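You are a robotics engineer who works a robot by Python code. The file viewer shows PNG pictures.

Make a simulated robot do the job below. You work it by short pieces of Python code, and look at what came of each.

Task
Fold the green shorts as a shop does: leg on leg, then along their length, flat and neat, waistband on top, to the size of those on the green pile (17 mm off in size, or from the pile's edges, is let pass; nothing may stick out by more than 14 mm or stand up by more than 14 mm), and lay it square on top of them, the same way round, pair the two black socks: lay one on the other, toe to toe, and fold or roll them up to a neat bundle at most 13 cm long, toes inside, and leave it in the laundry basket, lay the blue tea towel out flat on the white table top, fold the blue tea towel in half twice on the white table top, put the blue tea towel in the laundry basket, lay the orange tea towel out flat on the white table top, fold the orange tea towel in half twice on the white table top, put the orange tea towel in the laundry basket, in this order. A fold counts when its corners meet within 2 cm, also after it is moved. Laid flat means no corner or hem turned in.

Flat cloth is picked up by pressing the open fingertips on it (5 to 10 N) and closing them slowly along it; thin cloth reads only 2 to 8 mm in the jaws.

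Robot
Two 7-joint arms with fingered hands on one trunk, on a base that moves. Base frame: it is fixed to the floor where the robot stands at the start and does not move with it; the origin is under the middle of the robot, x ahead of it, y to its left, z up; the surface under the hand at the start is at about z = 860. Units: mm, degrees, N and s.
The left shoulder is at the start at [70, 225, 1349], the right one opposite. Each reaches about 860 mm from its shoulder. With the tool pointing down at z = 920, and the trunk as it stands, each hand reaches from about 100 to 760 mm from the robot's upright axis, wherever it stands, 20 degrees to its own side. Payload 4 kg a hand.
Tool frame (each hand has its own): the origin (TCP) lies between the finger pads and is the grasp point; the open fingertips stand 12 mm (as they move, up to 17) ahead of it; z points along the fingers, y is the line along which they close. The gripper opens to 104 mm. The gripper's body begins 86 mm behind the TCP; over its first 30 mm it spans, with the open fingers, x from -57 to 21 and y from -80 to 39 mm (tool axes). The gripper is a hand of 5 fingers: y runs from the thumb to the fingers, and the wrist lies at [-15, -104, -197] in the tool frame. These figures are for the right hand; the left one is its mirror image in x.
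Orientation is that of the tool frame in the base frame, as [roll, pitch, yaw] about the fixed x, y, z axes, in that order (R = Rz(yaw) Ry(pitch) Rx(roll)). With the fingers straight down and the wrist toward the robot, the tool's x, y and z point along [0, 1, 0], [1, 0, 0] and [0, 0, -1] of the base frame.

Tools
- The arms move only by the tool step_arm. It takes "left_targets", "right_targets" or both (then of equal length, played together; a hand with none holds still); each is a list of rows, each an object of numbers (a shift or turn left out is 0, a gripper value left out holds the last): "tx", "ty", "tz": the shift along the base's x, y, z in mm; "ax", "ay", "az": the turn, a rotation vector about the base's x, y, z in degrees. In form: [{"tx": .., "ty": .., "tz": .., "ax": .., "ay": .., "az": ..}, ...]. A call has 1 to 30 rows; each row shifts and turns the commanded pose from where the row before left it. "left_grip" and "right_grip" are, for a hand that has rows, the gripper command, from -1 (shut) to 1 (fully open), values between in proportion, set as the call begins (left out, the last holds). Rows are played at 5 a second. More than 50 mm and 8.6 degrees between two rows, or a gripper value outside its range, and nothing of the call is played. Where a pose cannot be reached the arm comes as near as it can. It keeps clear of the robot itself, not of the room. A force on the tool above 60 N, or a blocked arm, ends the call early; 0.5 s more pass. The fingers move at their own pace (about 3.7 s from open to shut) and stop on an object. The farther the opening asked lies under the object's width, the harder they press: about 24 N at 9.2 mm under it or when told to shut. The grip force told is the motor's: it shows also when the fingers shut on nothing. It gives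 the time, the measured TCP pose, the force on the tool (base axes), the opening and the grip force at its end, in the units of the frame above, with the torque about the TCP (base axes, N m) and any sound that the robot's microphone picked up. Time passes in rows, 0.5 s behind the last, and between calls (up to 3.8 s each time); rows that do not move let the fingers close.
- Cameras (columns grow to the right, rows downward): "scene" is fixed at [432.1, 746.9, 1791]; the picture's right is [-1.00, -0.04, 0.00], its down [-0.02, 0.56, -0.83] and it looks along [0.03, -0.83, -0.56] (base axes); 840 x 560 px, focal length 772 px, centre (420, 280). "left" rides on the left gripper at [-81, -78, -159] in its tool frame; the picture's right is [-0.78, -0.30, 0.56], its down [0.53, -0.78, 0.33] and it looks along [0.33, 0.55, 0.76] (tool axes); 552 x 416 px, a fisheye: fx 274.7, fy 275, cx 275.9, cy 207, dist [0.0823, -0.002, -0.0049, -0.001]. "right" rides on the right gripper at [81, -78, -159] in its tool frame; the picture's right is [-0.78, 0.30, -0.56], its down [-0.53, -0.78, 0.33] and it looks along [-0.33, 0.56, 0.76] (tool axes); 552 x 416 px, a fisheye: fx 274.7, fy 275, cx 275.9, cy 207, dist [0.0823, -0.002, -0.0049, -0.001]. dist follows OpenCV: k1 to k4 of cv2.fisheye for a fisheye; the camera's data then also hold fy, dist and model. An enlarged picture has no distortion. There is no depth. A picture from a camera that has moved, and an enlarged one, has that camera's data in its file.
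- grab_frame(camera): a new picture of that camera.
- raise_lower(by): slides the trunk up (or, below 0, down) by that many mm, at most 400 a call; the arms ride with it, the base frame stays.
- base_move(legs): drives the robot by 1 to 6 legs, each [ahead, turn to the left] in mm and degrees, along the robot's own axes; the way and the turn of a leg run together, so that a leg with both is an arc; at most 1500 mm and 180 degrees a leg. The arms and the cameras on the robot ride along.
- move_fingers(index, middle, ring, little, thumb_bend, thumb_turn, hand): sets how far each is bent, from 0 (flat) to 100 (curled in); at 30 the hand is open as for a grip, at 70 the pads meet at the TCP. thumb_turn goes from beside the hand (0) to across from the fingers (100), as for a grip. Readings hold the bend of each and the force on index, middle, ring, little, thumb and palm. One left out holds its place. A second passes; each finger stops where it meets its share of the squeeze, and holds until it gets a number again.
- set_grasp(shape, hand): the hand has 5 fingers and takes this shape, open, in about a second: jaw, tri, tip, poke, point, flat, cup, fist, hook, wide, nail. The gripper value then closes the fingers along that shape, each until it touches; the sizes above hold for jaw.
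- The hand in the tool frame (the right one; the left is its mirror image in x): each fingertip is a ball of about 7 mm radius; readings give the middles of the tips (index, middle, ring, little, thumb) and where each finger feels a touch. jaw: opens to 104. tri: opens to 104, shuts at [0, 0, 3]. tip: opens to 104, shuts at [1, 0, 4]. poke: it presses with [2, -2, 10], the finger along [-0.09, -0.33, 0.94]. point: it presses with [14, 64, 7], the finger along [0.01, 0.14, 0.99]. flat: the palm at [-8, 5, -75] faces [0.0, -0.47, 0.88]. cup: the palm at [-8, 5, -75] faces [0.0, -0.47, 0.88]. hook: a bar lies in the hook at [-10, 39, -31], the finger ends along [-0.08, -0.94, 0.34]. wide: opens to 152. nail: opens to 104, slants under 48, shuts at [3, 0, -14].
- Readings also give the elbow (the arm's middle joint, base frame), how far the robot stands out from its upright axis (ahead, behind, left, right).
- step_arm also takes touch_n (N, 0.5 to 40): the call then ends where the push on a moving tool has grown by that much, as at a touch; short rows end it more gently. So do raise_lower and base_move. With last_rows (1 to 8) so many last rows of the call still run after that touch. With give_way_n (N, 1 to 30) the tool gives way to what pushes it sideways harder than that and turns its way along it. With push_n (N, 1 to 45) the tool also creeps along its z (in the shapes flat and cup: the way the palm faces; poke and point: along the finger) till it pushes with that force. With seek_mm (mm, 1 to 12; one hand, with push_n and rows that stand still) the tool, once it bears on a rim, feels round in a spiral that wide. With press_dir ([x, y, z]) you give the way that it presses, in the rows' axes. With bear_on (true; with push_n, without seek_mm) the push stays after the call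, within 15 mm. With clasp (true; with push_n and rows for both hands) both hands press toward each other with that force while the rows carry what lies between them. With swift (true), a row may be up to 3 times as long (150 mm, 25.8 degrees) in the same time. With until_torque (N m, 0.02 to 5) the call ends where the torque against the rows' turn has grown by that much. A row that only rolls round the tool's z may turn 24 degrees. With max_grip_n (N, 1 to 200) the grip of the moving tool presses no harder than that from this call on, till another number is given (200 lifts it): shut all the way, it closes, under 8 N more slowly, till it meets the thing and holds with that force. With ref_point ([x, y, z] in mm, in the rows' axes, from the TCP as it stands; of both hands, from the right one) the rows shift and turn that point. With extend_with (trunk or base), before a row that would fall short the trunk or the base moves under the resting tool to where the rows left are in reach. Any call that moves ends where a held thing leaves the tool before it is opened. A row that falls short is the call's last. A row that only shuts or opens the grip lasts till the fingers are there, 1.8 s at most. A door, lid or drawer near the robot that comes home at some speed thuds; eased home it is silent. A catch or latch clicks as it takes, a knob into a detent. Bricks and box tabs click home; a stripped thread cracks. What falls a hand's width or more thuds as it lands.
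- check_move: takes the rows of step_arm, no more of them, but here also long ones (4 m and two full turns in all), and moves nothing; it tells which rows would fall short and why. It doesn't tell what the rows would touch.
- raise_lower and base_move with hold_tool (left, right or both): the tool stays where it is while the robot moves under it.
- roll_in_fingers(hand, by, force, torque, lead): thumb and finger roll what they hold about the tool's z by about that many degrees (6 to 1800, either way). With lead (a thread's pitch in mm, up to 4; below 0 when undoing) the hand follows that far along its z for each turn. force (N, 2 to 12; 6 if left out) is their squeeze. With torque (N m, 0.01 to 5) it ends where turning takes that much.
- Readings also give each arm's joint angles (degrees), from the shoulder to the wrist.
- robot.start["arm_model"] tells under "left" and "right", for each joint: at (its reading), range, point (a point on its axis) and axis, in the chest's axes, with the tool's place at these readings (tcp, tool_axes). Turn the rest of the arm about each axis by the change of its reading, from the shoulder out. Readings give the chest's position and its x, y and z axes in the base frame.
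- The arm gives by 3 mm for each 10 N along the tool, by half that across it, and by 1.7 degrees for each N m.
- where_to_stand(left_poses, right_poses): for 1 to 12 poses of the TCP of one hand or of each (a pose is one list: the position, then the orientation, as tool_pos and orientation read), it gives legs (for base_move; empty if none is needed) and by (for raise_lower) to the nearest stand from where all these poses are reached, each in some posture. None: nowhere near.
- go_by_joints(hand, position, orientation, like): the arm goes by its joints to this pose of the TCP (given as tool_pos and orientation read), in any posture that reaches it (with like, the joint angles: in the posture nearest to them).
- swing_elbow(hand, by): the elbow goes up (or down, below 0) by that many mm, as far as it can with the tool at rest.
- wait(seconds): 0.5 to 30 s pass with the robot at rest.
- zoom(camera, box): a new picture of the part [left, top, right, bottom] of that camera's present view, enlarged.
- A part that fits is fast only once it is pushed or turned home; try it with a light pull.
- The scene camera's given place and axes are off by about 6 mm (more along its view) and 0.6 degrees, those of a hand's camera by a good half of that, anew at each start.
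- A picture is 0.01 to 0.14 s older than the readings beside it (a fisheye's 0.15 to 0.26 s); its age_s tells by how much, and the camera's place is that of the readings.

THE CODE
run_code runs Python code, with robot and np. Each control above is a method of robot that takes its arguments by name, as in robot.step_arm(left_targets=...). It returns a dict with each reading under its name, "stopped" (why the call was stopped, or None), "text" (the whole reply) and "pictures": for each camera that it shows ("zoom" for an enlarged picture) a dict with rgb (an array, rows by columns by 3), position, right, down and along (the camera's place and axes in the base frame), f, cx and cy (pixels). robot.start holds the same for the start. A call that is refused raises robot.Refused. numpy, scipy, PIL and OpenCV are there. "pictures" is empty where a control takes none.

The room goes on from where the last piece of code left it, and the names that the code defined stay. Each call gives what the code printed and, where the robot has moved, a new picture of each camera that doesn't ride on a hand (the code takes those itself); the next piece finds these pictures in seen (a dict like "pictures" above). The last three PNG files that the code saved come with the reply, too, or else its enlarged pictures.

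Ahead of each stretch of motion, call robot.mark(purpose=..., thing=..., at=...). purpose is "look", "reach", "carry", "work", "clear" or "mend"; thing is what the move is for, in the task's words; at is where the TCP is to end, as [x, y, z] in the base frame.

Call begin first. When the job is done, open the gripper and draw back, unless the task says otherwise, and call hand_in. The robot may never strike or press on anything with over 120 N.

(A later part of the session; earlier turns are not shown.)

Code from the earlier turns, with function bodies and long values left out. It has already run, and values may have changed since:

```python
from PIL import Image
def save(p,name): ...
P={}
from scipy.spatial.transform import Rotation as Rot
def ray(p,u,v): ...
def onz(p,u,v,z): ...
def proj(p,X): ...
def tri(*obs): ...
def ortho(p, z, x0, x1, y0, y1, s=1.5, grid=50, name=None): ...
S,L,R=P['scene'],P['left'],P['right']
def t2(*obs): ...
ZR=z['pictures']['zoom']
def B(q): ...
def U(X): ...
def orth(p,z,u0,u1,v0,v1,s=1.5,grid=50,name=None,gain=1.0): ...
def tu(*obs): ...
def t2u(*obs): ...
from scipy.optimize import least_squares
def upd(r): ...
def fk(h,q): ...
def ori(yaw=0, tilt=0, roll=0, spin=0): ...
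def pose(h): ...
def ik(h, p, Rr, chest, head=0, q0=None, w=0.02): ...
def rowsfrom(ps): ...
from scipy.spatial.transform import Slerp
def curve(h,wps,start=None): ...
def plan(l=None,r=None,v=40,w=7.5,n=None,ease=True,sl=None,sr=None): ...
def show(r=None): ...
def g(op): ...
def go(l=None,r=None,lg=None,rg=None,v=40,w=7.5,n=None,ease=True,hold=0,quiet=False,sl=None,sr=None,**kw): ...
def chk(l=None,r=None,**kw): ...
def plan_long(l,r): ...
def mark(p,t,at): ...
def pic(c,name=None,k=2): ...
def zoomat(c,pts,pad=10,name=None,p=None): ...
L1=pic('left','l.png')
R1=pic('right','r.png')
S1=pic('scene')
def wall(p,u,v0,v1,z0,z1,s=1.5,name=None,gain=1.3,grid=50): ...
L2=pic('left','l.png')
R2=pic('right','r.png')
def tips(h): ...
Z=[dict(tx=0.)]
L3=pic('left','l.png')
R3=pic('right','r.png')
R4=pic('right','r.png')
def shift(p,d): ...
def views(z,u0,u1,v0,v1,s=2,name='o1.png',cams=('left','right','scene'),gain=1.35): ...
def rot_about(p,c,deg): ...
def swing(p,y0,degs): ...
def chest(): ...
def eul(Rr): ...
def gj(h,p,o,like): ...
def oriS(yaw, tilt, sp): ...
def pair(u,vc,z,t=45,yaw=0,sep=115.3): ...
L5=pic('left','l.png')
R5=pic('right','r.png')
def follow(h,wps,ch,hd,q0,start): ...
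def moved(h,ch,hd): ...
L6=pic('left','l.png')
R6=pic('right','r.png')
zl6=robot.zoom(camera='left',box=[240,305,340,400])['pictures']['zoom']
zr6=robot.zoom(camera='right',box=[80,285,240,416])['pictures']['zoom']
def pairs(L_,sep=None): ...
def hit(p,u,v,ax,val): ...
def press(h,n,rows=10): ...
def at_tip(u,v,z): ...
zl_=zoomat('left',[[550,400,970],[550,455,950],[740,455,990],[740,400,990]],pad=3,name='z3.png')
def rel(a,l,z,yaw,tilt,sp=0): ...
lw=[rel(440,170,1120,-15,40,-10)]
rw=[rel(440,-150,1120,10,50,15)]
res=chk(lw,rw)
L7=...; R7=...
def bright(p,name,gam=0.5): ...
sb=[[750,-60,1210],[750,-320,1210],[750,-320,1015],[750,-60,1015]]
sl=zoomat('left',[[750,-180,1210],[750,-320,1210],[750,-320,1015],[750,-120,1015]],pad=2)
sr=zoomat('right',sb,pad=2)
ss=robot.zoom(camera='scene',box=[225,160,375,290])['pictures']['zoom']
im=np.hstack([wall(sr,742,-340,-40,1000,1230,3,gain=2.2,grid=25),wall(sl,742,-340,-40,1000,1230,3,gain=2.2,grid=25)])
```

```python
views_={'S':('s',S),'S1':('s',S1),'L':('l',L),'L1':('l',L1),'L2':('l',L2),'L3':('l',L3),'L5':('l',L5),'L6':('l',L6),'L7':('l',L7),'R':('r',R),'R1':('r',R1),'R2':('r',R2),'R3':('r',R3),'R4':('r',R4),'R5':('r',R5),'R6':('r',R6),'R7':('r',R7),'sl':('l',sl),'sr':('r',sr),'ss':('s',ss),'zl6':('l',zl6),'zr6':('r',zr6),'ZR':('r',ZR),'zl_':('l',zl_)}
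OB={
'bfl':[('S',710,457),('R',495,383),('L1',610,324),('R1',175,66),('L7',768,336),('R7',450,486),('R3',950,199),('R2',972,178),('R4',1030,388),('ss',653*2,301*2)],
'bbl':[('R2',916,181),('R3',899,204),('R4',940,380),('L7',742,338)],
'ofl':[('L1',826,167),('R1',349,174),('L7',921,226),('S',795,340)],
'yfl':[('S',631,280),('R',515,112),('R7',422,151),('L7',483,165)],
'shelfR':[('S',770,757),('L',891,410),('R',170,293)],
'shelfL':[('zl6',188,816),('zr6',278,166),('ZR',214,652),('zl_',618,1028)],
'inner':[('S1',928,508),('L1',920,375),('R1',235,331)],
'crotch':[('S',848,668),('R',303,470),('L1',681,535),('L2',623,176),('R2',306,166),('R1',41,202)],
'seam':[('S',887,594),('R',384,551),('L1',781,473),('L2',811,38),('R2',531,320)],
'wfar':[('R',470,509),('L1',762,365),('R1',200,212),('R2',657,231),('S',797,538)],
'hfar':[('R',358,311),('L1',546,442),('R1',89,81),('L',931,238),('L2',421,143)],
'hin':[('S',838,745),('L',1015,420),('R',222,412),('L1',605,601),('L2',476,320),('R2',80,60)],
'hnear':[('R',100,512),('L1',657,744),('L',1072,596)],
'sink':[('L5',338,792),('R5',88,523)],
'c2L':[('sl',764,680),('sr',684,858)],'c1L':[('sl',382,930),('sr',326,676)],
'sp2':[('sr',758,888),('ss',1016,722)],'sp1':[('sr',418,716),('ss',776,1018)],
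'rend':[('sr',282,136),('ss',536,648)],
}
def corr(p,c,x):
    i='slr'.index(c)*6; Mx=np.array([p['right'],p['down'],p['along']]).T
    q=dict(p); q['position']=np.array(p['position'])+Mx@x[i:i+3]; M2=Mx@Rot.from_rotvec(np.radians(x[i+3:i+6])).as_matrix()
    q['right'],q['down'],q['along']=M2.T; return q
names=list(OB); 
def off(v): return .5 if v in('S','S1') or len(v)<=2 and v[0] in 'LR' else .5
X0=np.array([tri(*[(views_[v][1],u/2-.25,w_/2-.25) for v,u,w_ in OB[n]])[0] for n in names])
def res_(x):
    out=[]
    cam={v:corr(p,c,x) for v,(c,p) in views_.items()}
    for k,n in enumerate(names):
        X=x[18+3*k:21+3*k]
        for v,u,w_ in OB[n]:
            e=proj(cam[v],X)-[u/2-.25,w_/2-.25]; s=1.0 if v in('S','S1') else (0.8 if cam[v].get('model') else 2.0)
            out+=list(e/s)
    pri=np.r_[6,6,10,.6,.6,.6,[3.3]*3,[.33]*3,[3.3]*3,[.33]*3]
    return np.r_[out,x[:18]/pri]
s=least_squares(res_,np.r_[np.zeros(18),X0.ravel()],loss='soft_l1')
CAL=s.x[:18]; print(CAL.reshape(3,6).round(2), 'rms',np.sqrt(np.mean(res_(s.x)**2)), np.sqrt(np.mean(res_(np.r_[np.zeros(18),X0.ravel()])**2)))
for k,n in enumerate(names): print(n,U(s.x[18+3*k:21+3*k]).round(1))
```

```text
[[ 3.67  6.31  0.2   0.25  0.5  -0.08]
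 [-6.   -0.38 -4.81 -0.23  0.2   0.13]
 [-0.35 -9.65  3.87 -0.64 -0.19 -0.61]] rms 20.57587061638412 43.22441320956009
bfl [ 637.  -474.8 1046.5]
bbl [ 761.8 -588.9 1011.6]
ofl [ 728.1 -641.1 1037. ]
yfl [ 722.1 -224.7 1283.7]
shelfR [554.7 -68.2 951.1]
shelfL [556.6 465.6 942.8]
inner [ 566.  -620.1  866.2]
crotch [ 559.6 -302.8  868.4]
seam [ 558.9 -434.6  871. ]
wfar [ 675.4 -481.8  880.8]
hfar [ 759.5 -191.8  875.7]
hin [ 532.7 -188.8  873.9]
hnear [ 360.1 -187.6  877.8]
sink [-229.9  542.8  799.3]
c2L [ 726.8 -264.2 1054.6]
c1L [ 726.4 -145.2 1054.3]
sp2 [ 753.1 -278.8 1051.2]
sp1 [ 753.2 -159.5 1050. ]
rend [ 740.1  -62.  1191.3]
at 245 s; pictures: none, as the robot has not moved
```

```python
OB['bfl']=[('S',710,457),('R',495,383),('L1',610,324),('R1',175,66),('L7',768,336),('R7',450,486),('ss',653*2,301*2)]
OB['bfr']=[('R3',950,199),('R2',972,178),('R4',1030,388),('R1',326,154)]
OB['bbr']=OB.pop('bbl')[:3]
def fit():
    global names,CAL,s
    names=list(OB)
    X0=np.array([tri(*[(views_[v][1],u/2-.25,w_/2-.25) for v,u,w_ in OB[n]])[0] for n in names])
    s=least_squares(res_,np.r_[np.zeros(18),X0.ravel()],loss='cauchy',f_scale=1.5)
    CAL=s.x[:18]; print(CAL.reshape(3,6).round(2))
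    for k,n in enumerate(names):
        X=s.x[18+3*k:21+3*k]
        print(n,U(X).round(1),[(v,round(float(np.linalg.norm(proj(corr(views_[v][1],views_[v][0],CAL),X)-[u/2-.25,w_/2-.25])),1)) for v,u,w_ in OB[n]])
fit()
```

```text
[[ 4.04  0.15 -2.54 -0.12  0.37  0.08]
 [-0.52 -0.12 -1.37 -0.21 -0.12  0.15]
 [ 2.38  0.54  5.75 -0.15 -0.36  0.07]]
bfl [ 731.3 -381.9 1026. ] [('S', 1.3), ('R', 0.6), ('L1', 1.0), ('R1', 0.6), ('L7', 0.6), ('R7', 1.1), ('ss', 1.8)]
ofl [ 730.  -642.8 1033.2] [('L1', 1.2), ('R1', 0.3), ('L7', 8.0), ('S', 0.9)]
yfl [ 725.9 -228.9 1281.1] [('S', 0.7), ('R', 0.9), ('R7', 0.5), ('L7', 0.4)]
shelfR [557.1 -68.  947.1] [('S', 0.3), ('L', 0.7), ('R', 0.8)]
shelfL [555.3 459.9 947.4] [('zl6', 0.2), ('zr6', 1.0), ('ZR', 0.7), ('zl_', 0.3)]
inner [ 568.9 -620.2  859.5] [('S1', 1.5), ('L1', 0.2), ('R1', 0.8)]
crotch [ 562.9 -305.2  860.4] [('S', 1.1), ('R', 1.4), ('L1', 0.7), ('L2', 0.8), ('R2', 0.9), ('R1', 2.2)]
seam [ 561.  -437.5  864.4] [('S', 0.6), ('R', 0.6), ('L1', 0.3), ('L2', 0.4), ('R2', 0.4)]
wfar [ 676.3 -483.8  878.5] [('R', 0.9), ('L1', 0.3), ('R1', 0.6), ('R2', 0.7), ('S', 1.0)]
hfar [ 762.9 -191.8  871.3] [('R', 0.6), ('L1', 1.2), ('R1', 0.4), ('L', 0.3), ('L2', 0.4)]
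hin [ 534.7 -189.1  867.6] [('S', 0.9), ('L', 0.3), ('R', 0.3), ('L1', 0.3), ('L2', 0.4), ('R2', 0.8)]
hnear [ 361.4 -187.4  871.7] [('R', 0.1), ('L1', 0.2), ('L', 0.1)]
sink [-218.6  520.5  816.3] [('L5', 0.0), ('R5', 0.0)]
c2L [ 729.4 -266.6 1051.7] [('sl', 0.9), ('sr', 1.1)]
c1L [ 727.4 -147.8 1052.5] [('sl', 1.2), ('sr', 1.4)]
sp2 [ 757.3 -280.3 1046.9] [('sr', 0.4), ('ss', 0.3)]
sp1 [ 757.1 -160.  1046.9] [('sr', 0.9), ('ss', 0.6)]
rend [ 743.4  -62.5 1190.1] [('sr', 1.5), ('ss', 0.9)]
bfr [ 731.7 -604.3 1043.6] [('R3', 3.1), ('R2', 0.6), ('R4', 0.6), ('R1', 2.4)]
bbr [ 759.1 -600.1 1007.5] [('R2', 0.7), ('R3', 0.2), ('R4', 0.6)]
at 245 s; pictures: none, as the robot has not moved
```

```python
_res0=res_
def res_(x):
    P_={n:x[18+3*k:21+3*k] for k,n in enumerate(names)}
    return np.r_[_res0(x),(P_['inner'][2]-862)/1.,(P_['seam'][2]-867)/1.5,(P_['crotch'][2]-865)/2.,(P_['shelfR'][2]-P_['shelfL'][2])/1.]
import io,contextlib
with contextlib.redirect_stdout(io.StringIO()): fit()
print(CAL.reshape(3,6).round(2)); print({n:U(s.x[18+3*k:21+3*k]).round().tolist() for k,n in enumerate(names)})
def cal(p,c): return corr(p,c[0],CAL)
def pic(c,name=None,k=2):
    p=cal(robot.grab_frame(camera=c)['pictures'][c],c)
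    if name:
        im=Image.fromarray(p['rgb']); im.resize((int(im.width*k),int(im.height*k)),Image.LANCZOS).save(name)
    return p
def zoomat(c,pts,pad=10,name=None,gam=1):
    p=pic(c); uv=proj(p,B(np.array(pts,float))); H,W=p['rgb'].shape[:2]
    box=[max(0,uv[:,0].min()-pad),max(0,uv[:,1].min()-pad),min(W,uv[:,0].max()+pad),min(H,uv[:,1].max()+pad)]
    z=cal(robot.zoom(camera=c,box=[int(round(b)) for b in box])['pictures']['zoom'],c)
    if name: bright(z,name,gam)
    return z
def views(z,u0,u1,v0,v1,s=2,name='o1.png',cams=('left','right','scene'),gain=1.35,grid=50):
    ims=[]
    for c in cams:
        p=zoomat('scene',[[u0,v0,z],[u0,v1,z],[u1,v0,z],[u1,v1,z]],pad=0) if c=='scene' else pic(c)
        P[c]=p; ims.append(orth(p,z,u0,u1,v0,v1,s,gain=gain,grid=grid))
    Image.fromarray(np.hstack(ims)).save(name)
def side(h,phi,slope):
    sg=1 if h=='right' else -1; ph=np.radians(phi); sl_=np.radians(slope)
    y=np.array([np.cos(ph),-sg*np.sin(ph),0]); z=np.array([np.sin(ph)*np.cos(sl_),sg*np.cos(ph)*np.cos(sl_),-np.sin(sl_)])
    return np.array([np.cross(y,z),y,z]).T
oS=side('right',38,20)
wp=[([600,-400,1095],Slerp([0,1],Rot.from_matrix([pose('right')[1],oS]))(.7).as_matrix()),([690,-335,1084],oS)]
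rest=[([724,-312,1083],oS),([725,-283,1082],oS),([660,-310,1090],side('right',50,35)),([570,-380,1140],ori(15,35)),([480,-400,1175],ori(20,35)),([440,-300,1135],ori(55,35)),([675,-404,895],ori(48,32))]
res=chk(None,wp+rest)
if 'every row' in res['text']:
    mark('reach','black socks',[690,-335,1084])
    go(None,wp,rg=g(34),v=35); print(tips('right'))
    cb=[[740,-240,1130],[740,-380,1130],[740,-380,1030],[700,-240,1030]]
    a=zoomat('right',cb,name='z1.png',gam=.55); b=zoomat('left',cb,name='z2.png',gam=.55); c=zoomat('scene',cb,name='z3.png',gam=.55,pad=25)
```

```text
[[ 3.29  0.43 -3.   -0.08  0.42 -0.04]
 [-1.08 -0.37 -2.34 -0.2  -0.1   0.15]
 [ 2.86  0.06  4.8  -0.18 -0.35  0.06]]
{'bfl': [731.0, -382.0, 1027.0], 'ofl': [730.0, -643.0, 1034.0], 'yfl': [726.0, -229.0, 1282.0], 'shelfR': [557.0, -68.0, 947.0], 'shelfL': [555.0, 460.0, 947.0], 'inner': [568.0, -620.0, 862.0], 'crotch': [562.0, -305.0, 863.0], 'seam': [560.0, -437.0, 866.0], 'wfar': [676.0, -484.0, 880.0], 'hfar': [763.0, -192.0, 872.0], 'hin': [534.0, -189.0, 869.0], 'hnear': [361.0, -188.0, 873.0], 'sink': [-221.0, 524.0, 814.0], 'c2L': [730.0, -267.0, 1052.0], 'c1L': [728.0, -148.0, 1053.0], 'sp2': [757.0, -281.0, 1047.0], 'sp1': [757.0, -160.0, 1047.0], 'rend': [743.0, -62.0, 1191.0], 'bfr': [732.0, -604.0, 1045.0], 'bbr': [759.0, -600.0, 1009.0]}
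right hand would fall short: row 7 (row 7: joint 4 at its end (1 is at the shoulder); short by 5.0 mm and 0.0 degrees; another posture of the arm reaches the last pose; with extend_with the robot looks for a place from which the rows are in reach)
right fingertips at the last pose, as now bent (base frame): [[567.0, -553.0, 909.0], [523.0, -591.0, 933.0], [526.0, -609.0, 939.0], [528.0, -621.0, 944.0], [520.0, -583.0, 875.0]]
at 248 s; pictures: scene
```

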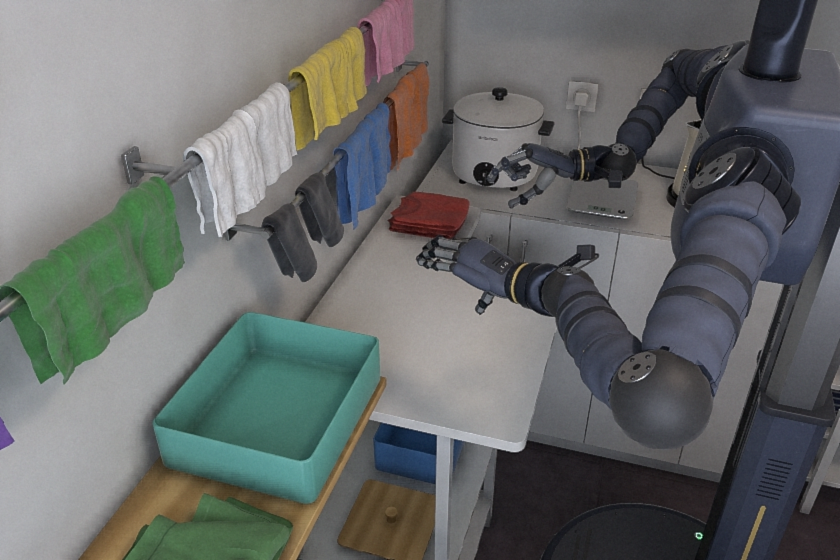

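```python
lw=[([462,-100,1118],None),([465,-60,1115],ori(-30,35))]
res=chk(lw,wp)
if 'every row' in res['text']:
    mark('reach','black socks',[690,-335,1084])
    go(lw,wp,rg=g(34),v=35); print(tips('right'))
    cb=[[740,-240,1130],[740,-380,1130],[740,-380,1030],[700,-240,1030]]
    a=zoomat('right',cb,name='z1.png',gam=.55); b=zoomat('left',cb,name='z2.png',gam=.55); c=zoomat('scene',cb,name='z3.png',gam=.55,pad=25)
```

```text
every row is in reach
left fingertips at the last pose, as now bent (base frame): [[462.0, -221.0, 1147.0], [475.0, -210.0, 1146.0], [486.0, -197.0, 1149.0], [488.0, -177.0, 1162.0], [399.0, -148.0, 1080.0]]
right fingertips at the last pose, as now bent (base frame): [[597.0, -531.0, 1083.0], [535.0, -532.0, 1093.0], [522.0, -538.0, 1080.0], [514.0, -543.0, 1072.0], [558.0, -479.0, 1083.0]]
left pos [ 464.7  -59.7 1114.7] y [ 0.71 -0.41  0.57] z [ 0.49 -0.29 -0.82] F [1.6 0.5 0.5] open 95.5 grip 0.1 ff [0.0, 0.0, 0.0, 0.1, 0.0, 0.0] q [44, 92, -76, 135, -37, -18, 110] elb [ 103.  255. 1347.]
right pos [ 690.4 -335.  1083.9] y [ 0.79 -0.62  0.  ] z [ 0.58  0.74 -0.34] F [0.7 3.7 3.6] open 33.3 grip 0.0 ff [0.1, 0.0, 0.0, 0.0, 0.0, 0.0] q [47, 28, -68, 92, -14, -45, 150] elb [ 302. -667. 1148.]
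t 252.4 base [  16. -296.] -1.1 chest z 1348.4
[[ 711.8 -346.1 1082.7]
 [ 657.7 -369.8 1091.7]
 [ 647.3 -377.3 1079.3]
 [ 640.1 -385.7 1069.7]
 [ 673.6 -318.1 1082.7]]
at 254 s; pictures: scene, z1.png, z2.png, z3.png
```

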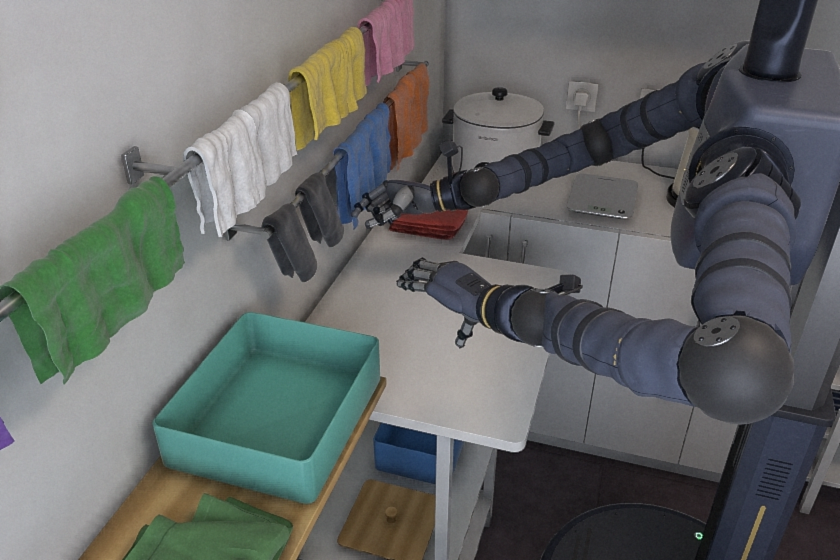

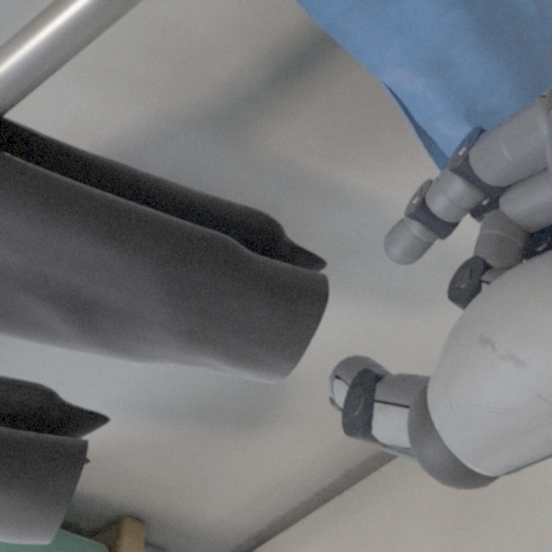

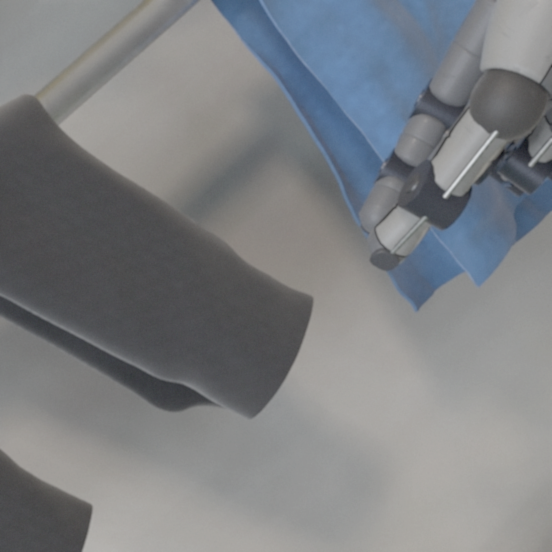

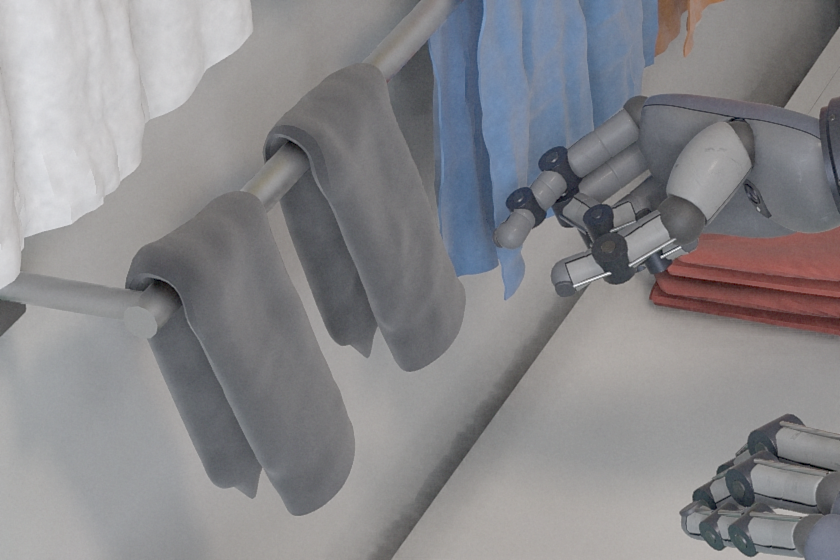

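```python
print('index',tu((a,402,245),(c,511,234)),'thumb',tu((a,349,378),(c,568,277)), 'told',tips('right')[[0,4]])
print('cuff R',tu((a,327,278),(b,313,299)),'cuff L',tu((a,282,380),(b,254,417)),tu((a,282,380),(b,254,417),(c,410,371)))
print('toe spike R',hit(a,326,264,0,757))
```

```text
index (array([ 711.8, -346.6, 1082.5]), [1.3, 1.3]) thumb (array([ 673.9, -317.6, 1083.7]), [0.2, 0.2]) told [[ 711.8 -346.1 1082.7]
 [ 673.6 -318.1 1082.7]]
cuff R (array([ 729.5, -313.7, 1070.9]), [2.5, 2.5]) cuff L (array([ 729. , -268. , 1048.4]), [2.6, 2.6]) (array([ 730.2, -268.5, 1049.4]), [3.9, 1.7, 2.7])
toe spike R [ 757. -306. 1058.]
at 254 s; pictures: none, as the robot has not moved
```

```python
mark('reach','black socks',[725,-284,1081])
go(None,[([721,-316,1082],oS),([725,-284,1081],oS)],v=14,quiet=True)
a=zoomat('right',cb,name='z0.png',gam=.55)
r=upd(robot.step_arm(right_targets=Z*6,right_grip=-1,max_grip_n=18)); show(r)
a=zoomat('right',cb,name='z1.png',gam=.55); c=zoomat('scene',cb,name='z3.png',gam=.55,pad=25)
```

```text
left pos [ 464.8  -59.5 1115.1] y [ 0.71 -0.41  0.57] z [ 0.49 -0.29 -0.82] F [1.4 0.3 1.6] open 95.5 grip 0.0 ff [0.0, 0.0, 0.0, 0.0, 0.1, 0.0] q [44, 92, -76, 135, -36, -18, 110] elb [ 103.  255. 1347.]
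right pos [ 724.5 -283.8 1081.1] y [ 0.79 -0.62  0.  ] z [ 0.58  0.74 -0.34] F [1.4 3.4 4.1] open 0.0 grip 17.4 ff [0.0, 0.0, 0.0, 0.1, 0.0, 0.0] q [50, 17, -68, 80, -15, -43, 150] elb [ 331. -612. 1148.]
t 259.1 base [  16. -296.] -1.1 chest z 1348.1
at 260 s; pictures: scene, z0.png, z1.png, z3.png
```

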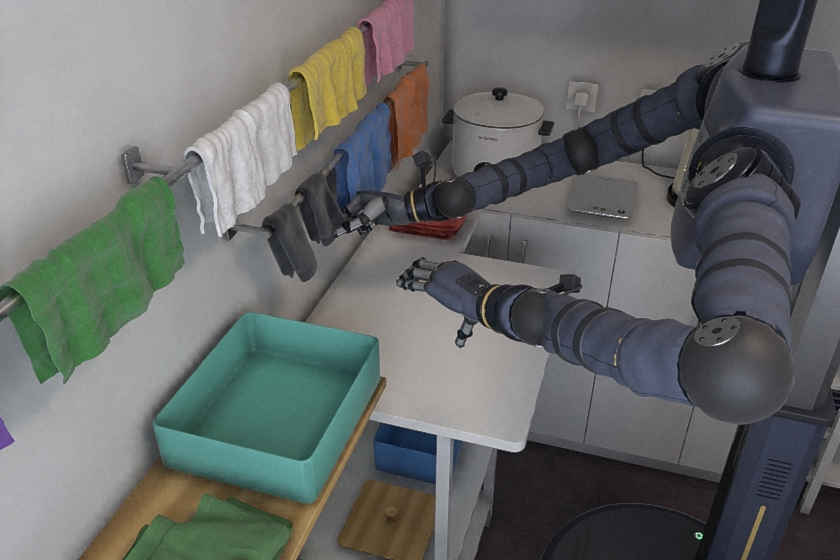

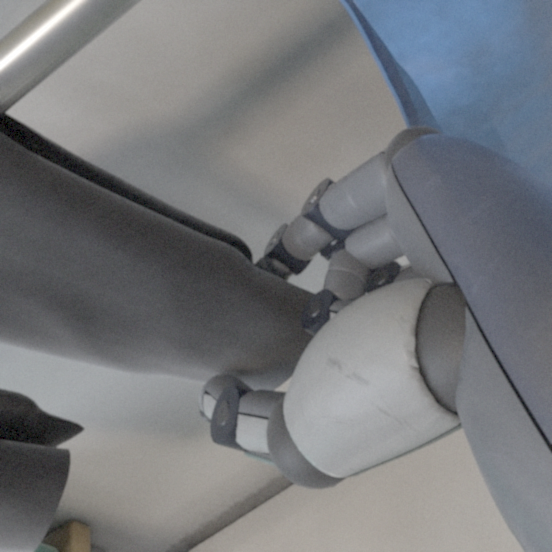

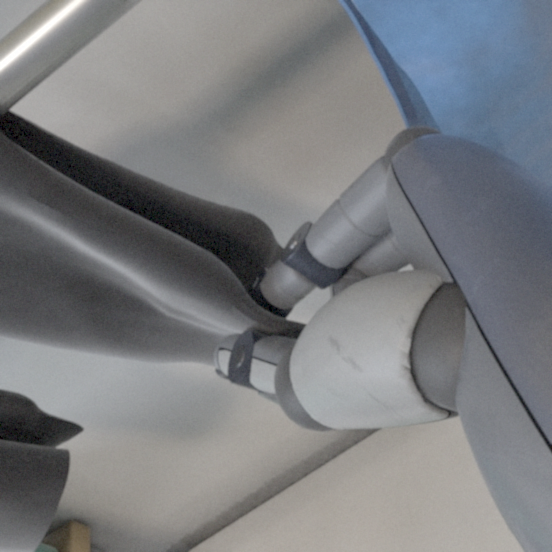

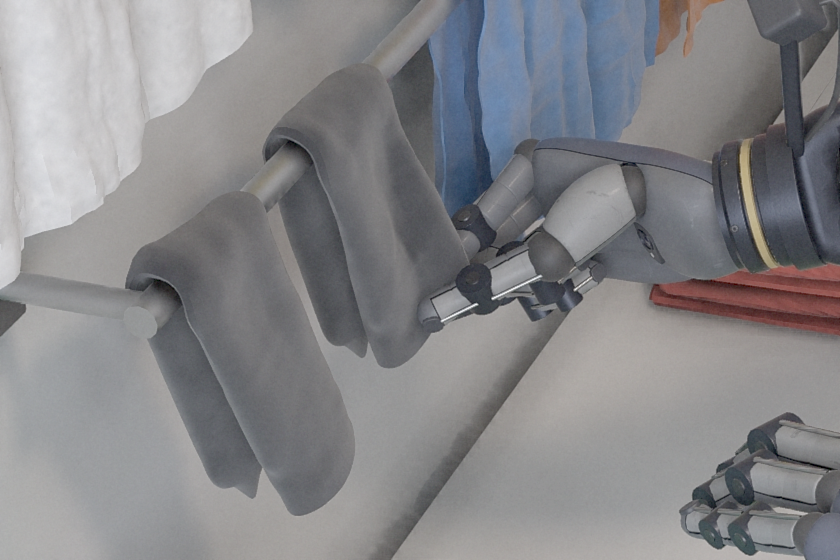

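```python
wp=[([660,-310,1085],side('right',52,35)),([570,-360,1120],ori(12,35)),([480,-365,1150],ori(20,35)),([455,-330,1160],ori(40,35))]
res=chk(None,wp)
if 'every row' in res['text']:
    mark('carry','black socks',[455,-330,1160])
    go(None,wp,v=24,hold=3)
    hb=[[380,-220,860],[380,-440,860],[560,-220,1200],[380,-440,1200],[560,-440,860]]
    b=zoomat('left',hb,name='z2.png',gam=.6); c=zoomat('scene',hb,name='z3.png',gam=.6,pad=15); a=pic('right','r.png')
```

```text
every row is in reach
right fingertips at the last pose, as now bent (base frame): [[355.0, -435.0, 1160.0], [321.0, -461.0, 1208.0], [324.0, -479.0, 1211.0], [324.0, -492.0, 1215.0], [346.0, -442.0, 1152.0]]
left pos [ 464.7  -59.8 1115.3] y [ 0.71 -0.41  0.57] z [ 0.5  -0.29 -0.82] F [0.6 1.  1.2] open 95.5 grip 0.1 ff [0.0, 0.0, 0.0, 0.1, 0.0, 0.1] q [44, 92, -76, 135, -36, -18, 110] elb [ 102.  254. 1347.]
right pos [ 454.5 -330.3 1160.4] y [0.63 0.53 0.57] z [ 0.44  0.37 -0.82] F [1.5 0.9 1.8] open 0.0 grip 17.7 ff [0.0, 0.1, 0.1, 0.0, 0.1, 0.0] q [76, 52, -96, 141, 1, -50, 80] elb [ 288. -777. 1292.]
t 266.9 base [  16. -296.] -1.1 chest z 1347.9
at 268 s; pictures: scene, z2.png, z3.png, r.png
```

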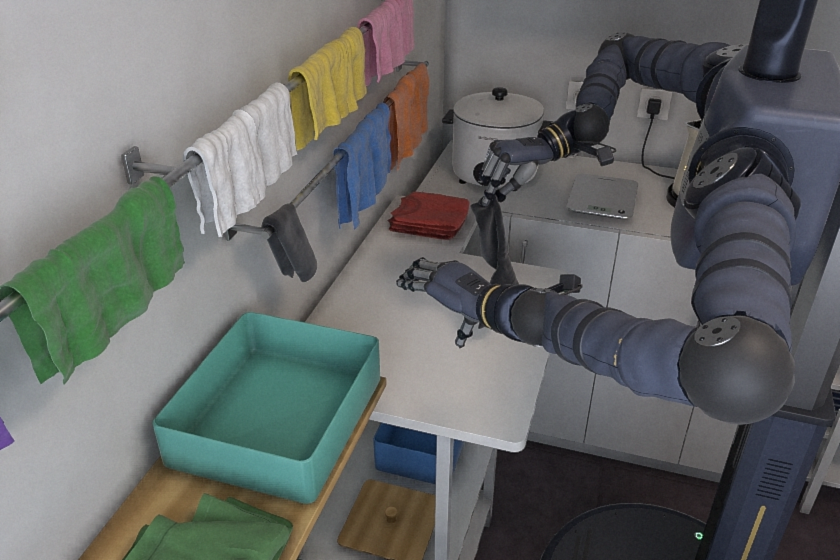

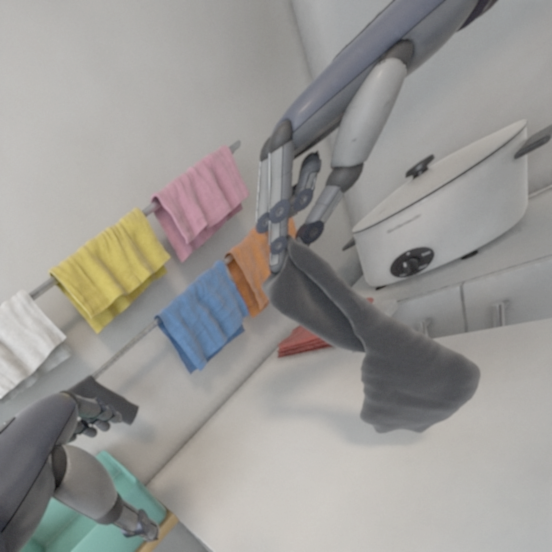

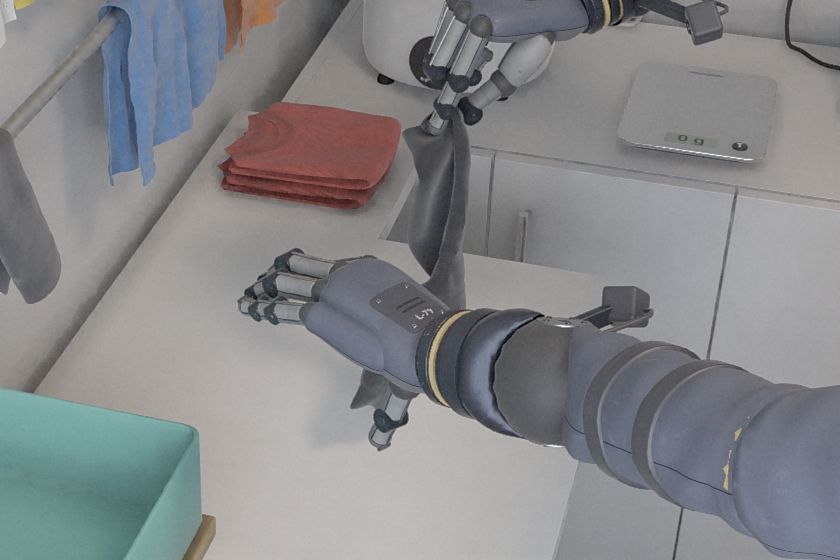

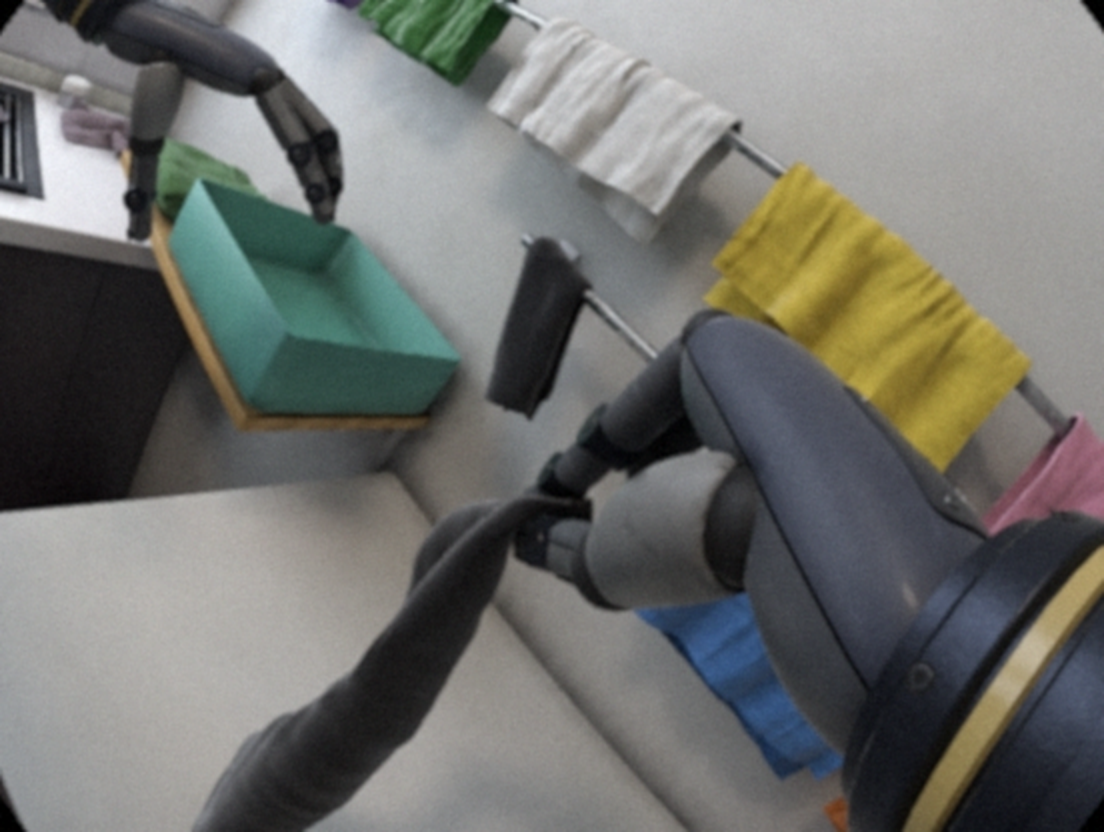

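```python
b0=b
lw=[([545,-30,1300],ori(-20,5))]
res=chk(lw,None)
if 'every row' in res['text']:
    mark('look','black socks',[545,-30,1300])
    go(lw,None,v=40)
    hb=[[400,-240,860],[400,-420,860],[520,-240,1200],[400,-420,1200],[540,-420,860]]
    b=zoomat('left',hb,name='z2.png',gam=.6); c=zoomat('scene',hb,name='z3.png',gam=.6,pad=15)
```

```text
every row is in reach
left fingertips at the last pose, as now bent (base frame): [[562.0, -214.0, 1303.0], [572.0, -200.0, 1301.0], [582.0, -186.0, 1305.0], [587.0, -171.0, 1322.0], [470.0, -141.0, 1292.0]]
left pos [ 545.   -30.5 1300.2] y [ 0.94 -0.34  0.08] z [ 0.08 -0.03 -1.  ] F [-0.1 -1.5  0.1] open 95.5 grip 0.1 ff [0.0, 0.0, 0.0, 0.0, 0.0, 0.0] q [74, 63, -42, 113, 77, -86, 24] elb [ 255.  208. 1315.]
right pos [ 454.5 -330.2 1160.4] y [0.63 0.53 0.57] z [ 0.44  0.37 -0.82] F [1.  1.4 1.3] open 0.0 grip 18.2 ff [0.0, 0.0, 0.0, 0.0, 0.0, 0.0] q [76, 52, -96, 141, 1, -50, 80] elb [ 288. -777. 1291.]
t 274.1 base [  16. -296.] -1.1 chest z 1347.1
at 275 s; pictures: scene, z2.png, z3.png
```

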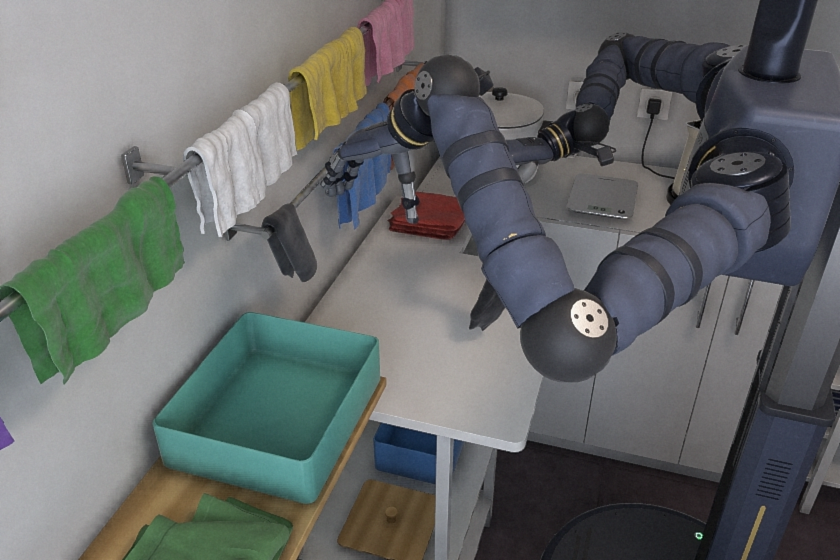

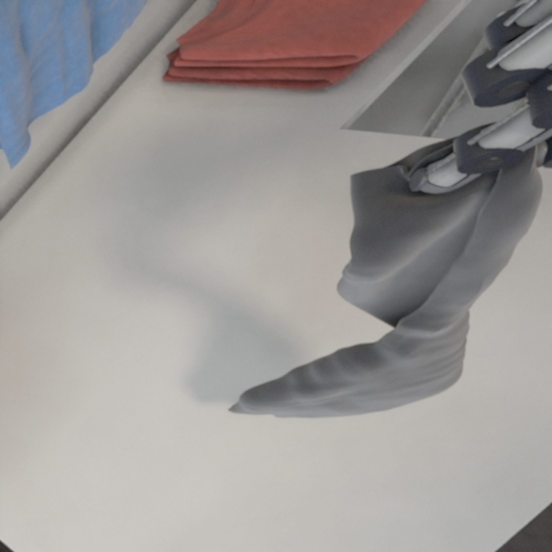

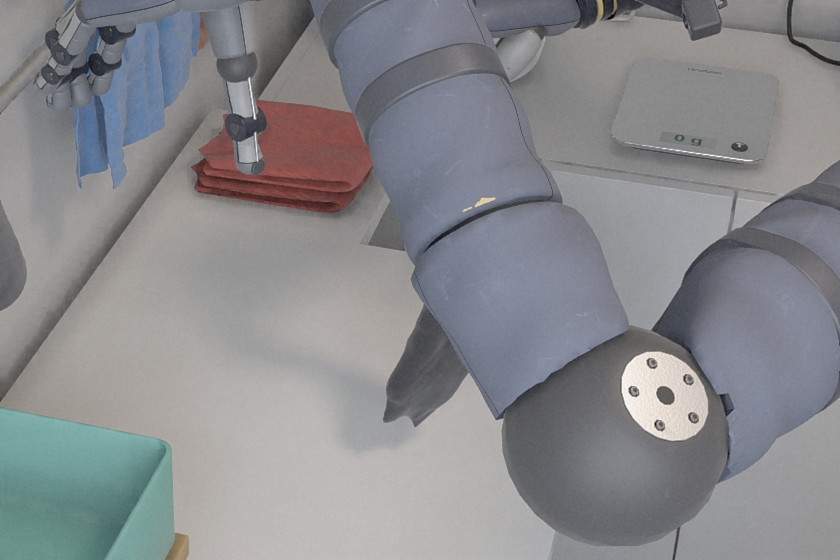

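```python
print('toe spike',tu((b,229,409),(c,383,421),(b0,361,416)))
print('toe spike2',tu((c,416,426),(b0,422,431)))
print('heel',tu((b,462,372),(b0,479,378)))
print('neck',tu((b,396,327),(b0,366,352)))
print('cuff corner',tu((b,351,175),(b0,265,287)))
print('bulge',tu((b,338,288),(b0,335,345)))
a=zoomat('right',[[430,-300,1170],[480,-360,1170],[400,-300,950],[500,-300,950]],name='z1.png',gam=.55,pad=30)
```

```text
toe spike (array([ 460.2, -302.7,  918.2]), [21.4, 17.0, 37.7])
toe spike2 (array([ 484.6, -547.8,  700.1]), [12.8, 12.8])
heel (array([ 384.5, -375.2,  939.1]), [15.6, 15.6])
neck (array([ 430.7, -341.7, 1017. ]), [7.1, 7.1])
cuff corner (array([ 486.9, -335.2, 1140. ]), [1.3, 1.3])
bulge (array([ 462.1, -352.4, 1026.6]), [9.5, 9.5])
at 277 s; pictures: z1.png
```

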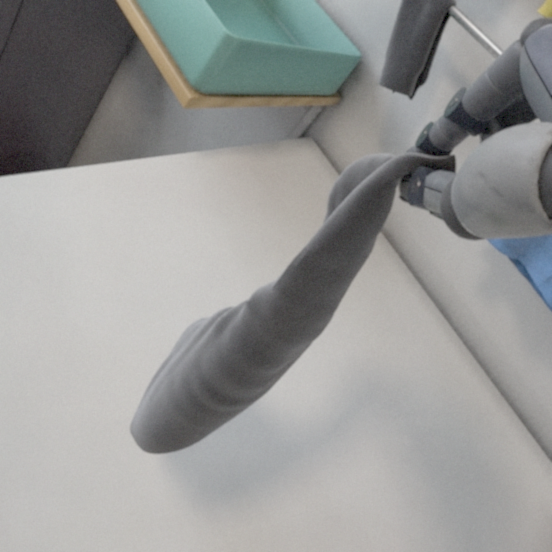

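```python
hb=[[380,-250,880],[380,-400,880],[500,-280,1180],[420,-380,1180],[520,-380,880]]
a=zoomat('right',[[430,-300,1170],[480,-360,1170],[380,-340,900],[500,-280,900]],name='z1.png',gam=.55,pad=20)
b=zoomat('left',hb,name='z2.png',gam=.6,pad=0); c=zoomat('scene',[[400,-300,880],[520,-300,880],[460,-340,1020]],name='z3.png',gam=.6,pad=15)
```

```text
at 280 s; pictures: z1.png, z2.png, z3.png
```

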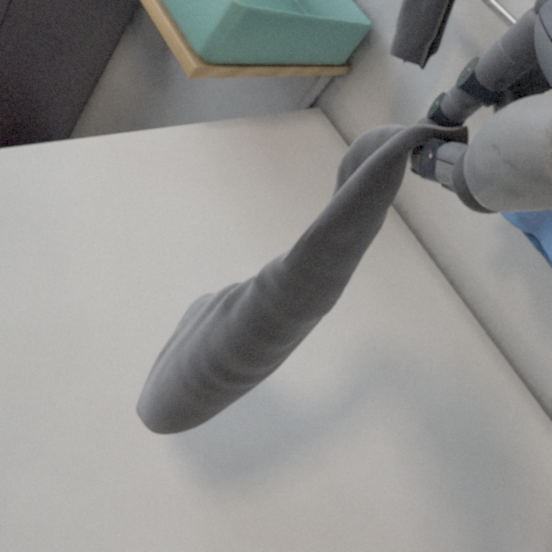

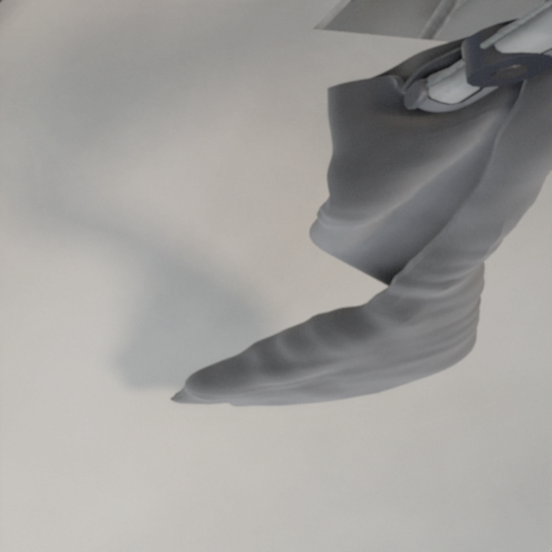

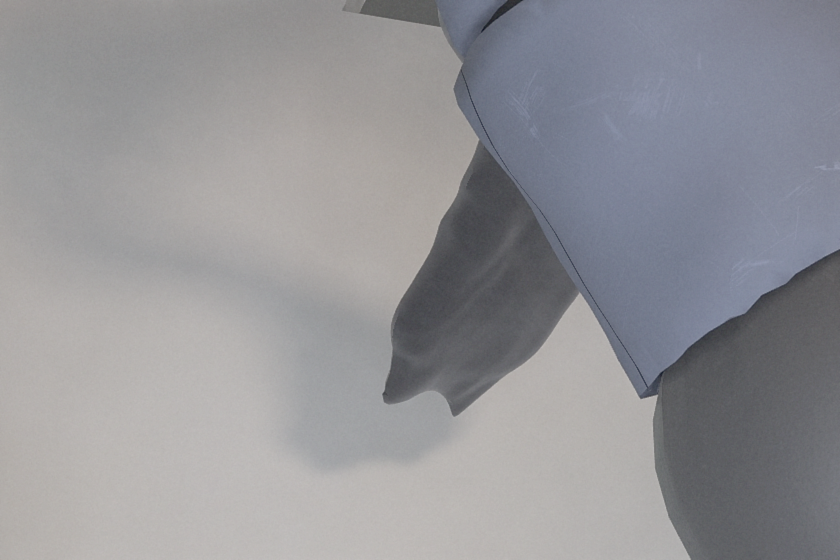

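```python
print('toe spike',tu((b,171,399),(c,384,401)),'spike2',tu((b,230,404),(c,456,415)))
print('heel',tu((b,476,340),(a,140,412)))
wp=[([420,-300,1150],ori(70,22)),([410,-290,1122],ori(75,18)),([470,-320,1050],ori(80,5)),([540,-350,970],ori(85,-12)),([620,-365,893],ori(88,-25))]
res=chk(None,wp)
```

```text
toe spike (array([ 470.2, -284.8,  912.6]), [0.5, 0.5]) spike2 (array([ 448.1, -303.9,  897.3]), [0.4, 0.4])
heel (array([ 397.1, -336.7,  989.9]), [5.9, 5.9])
every row is in reach
right fingertips at the last pose, as now bent (base frame): [[499.0, -514.0, 887.0], [515.0, -498.0, 947.0], [531.0, -502.0, 954.0], [543.0, -505.0, 960.0], [498.0, -526.0, 893.0]]
at 282 s; pictures: scene
```

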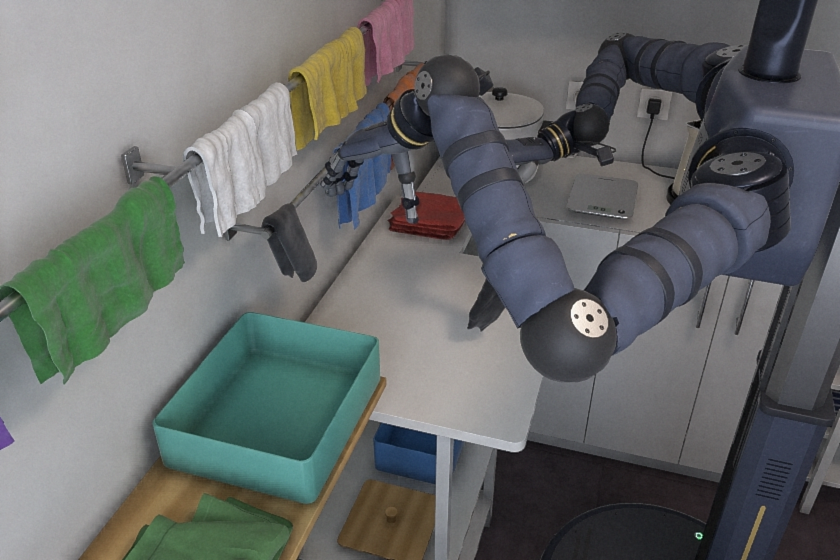

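```python
import inspect, time
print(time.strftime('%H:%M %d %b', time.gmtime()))
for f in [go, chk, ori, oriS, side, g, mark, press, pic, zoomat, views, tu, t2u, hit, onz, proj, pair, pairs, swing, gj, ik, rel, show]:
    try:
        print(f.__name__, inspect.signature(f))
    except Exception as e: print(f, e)
show()
for c in ['scene','left','right']:
    pic(c, c+'_now')
```

```text
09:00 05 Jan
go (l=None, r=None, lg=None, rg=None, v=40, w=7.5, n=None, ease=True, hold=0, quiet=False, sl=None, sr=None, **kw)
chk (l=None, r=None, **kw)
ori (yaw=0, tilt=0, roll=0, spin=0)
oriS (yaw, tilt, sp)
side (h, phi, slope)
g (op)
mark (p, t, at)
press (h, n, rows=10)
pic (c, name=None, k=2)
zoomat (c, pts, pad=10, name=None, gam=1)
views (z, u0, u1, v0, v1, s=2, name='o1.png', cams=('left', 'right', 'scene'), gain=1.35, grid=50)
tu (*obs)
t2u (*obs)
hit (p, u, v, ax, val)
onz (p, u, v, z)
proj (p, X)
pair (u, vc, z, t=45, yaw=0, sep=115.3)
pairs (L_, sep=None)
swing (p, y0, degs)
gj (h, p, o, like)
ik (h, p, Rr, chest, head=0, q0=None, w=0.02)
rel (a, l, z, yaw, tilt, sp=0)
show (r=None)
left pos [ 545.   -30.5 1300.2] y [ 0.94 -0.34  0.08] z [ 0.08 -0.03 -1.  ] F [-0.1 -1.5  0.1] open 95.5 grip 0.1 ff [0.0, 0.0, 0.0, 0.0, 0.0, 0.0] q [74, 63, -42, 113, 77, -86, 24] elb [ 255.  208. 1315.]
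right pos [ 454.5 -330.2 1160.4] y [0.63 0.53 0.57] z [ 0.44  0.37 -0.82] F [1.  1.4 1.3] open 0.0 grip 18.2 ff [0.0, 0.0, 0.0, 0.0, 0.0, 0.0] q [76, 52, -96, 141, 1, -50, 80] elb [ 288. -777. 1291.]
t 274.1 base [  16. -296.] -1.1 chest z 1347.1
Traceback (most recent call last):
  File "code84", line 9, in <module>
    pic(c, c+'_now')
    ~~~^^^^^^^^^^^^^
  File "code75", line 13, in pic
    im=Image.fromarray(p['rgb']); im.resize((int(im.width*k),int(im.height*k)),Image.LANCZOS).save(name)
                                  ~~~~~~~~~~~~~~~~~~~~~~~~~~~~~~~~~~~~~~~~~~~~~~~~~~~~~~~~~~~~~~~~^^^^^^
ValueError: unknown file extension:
at 284 s; pictures: none, as the robot has not moved
```

```python
P={}
for c in ['scene','left','right']:
    P[c]=pic(c, c+'_now.png')
```

```text
at 288 s; pictures: scene_now.png, left_now.png, right_now.png
```

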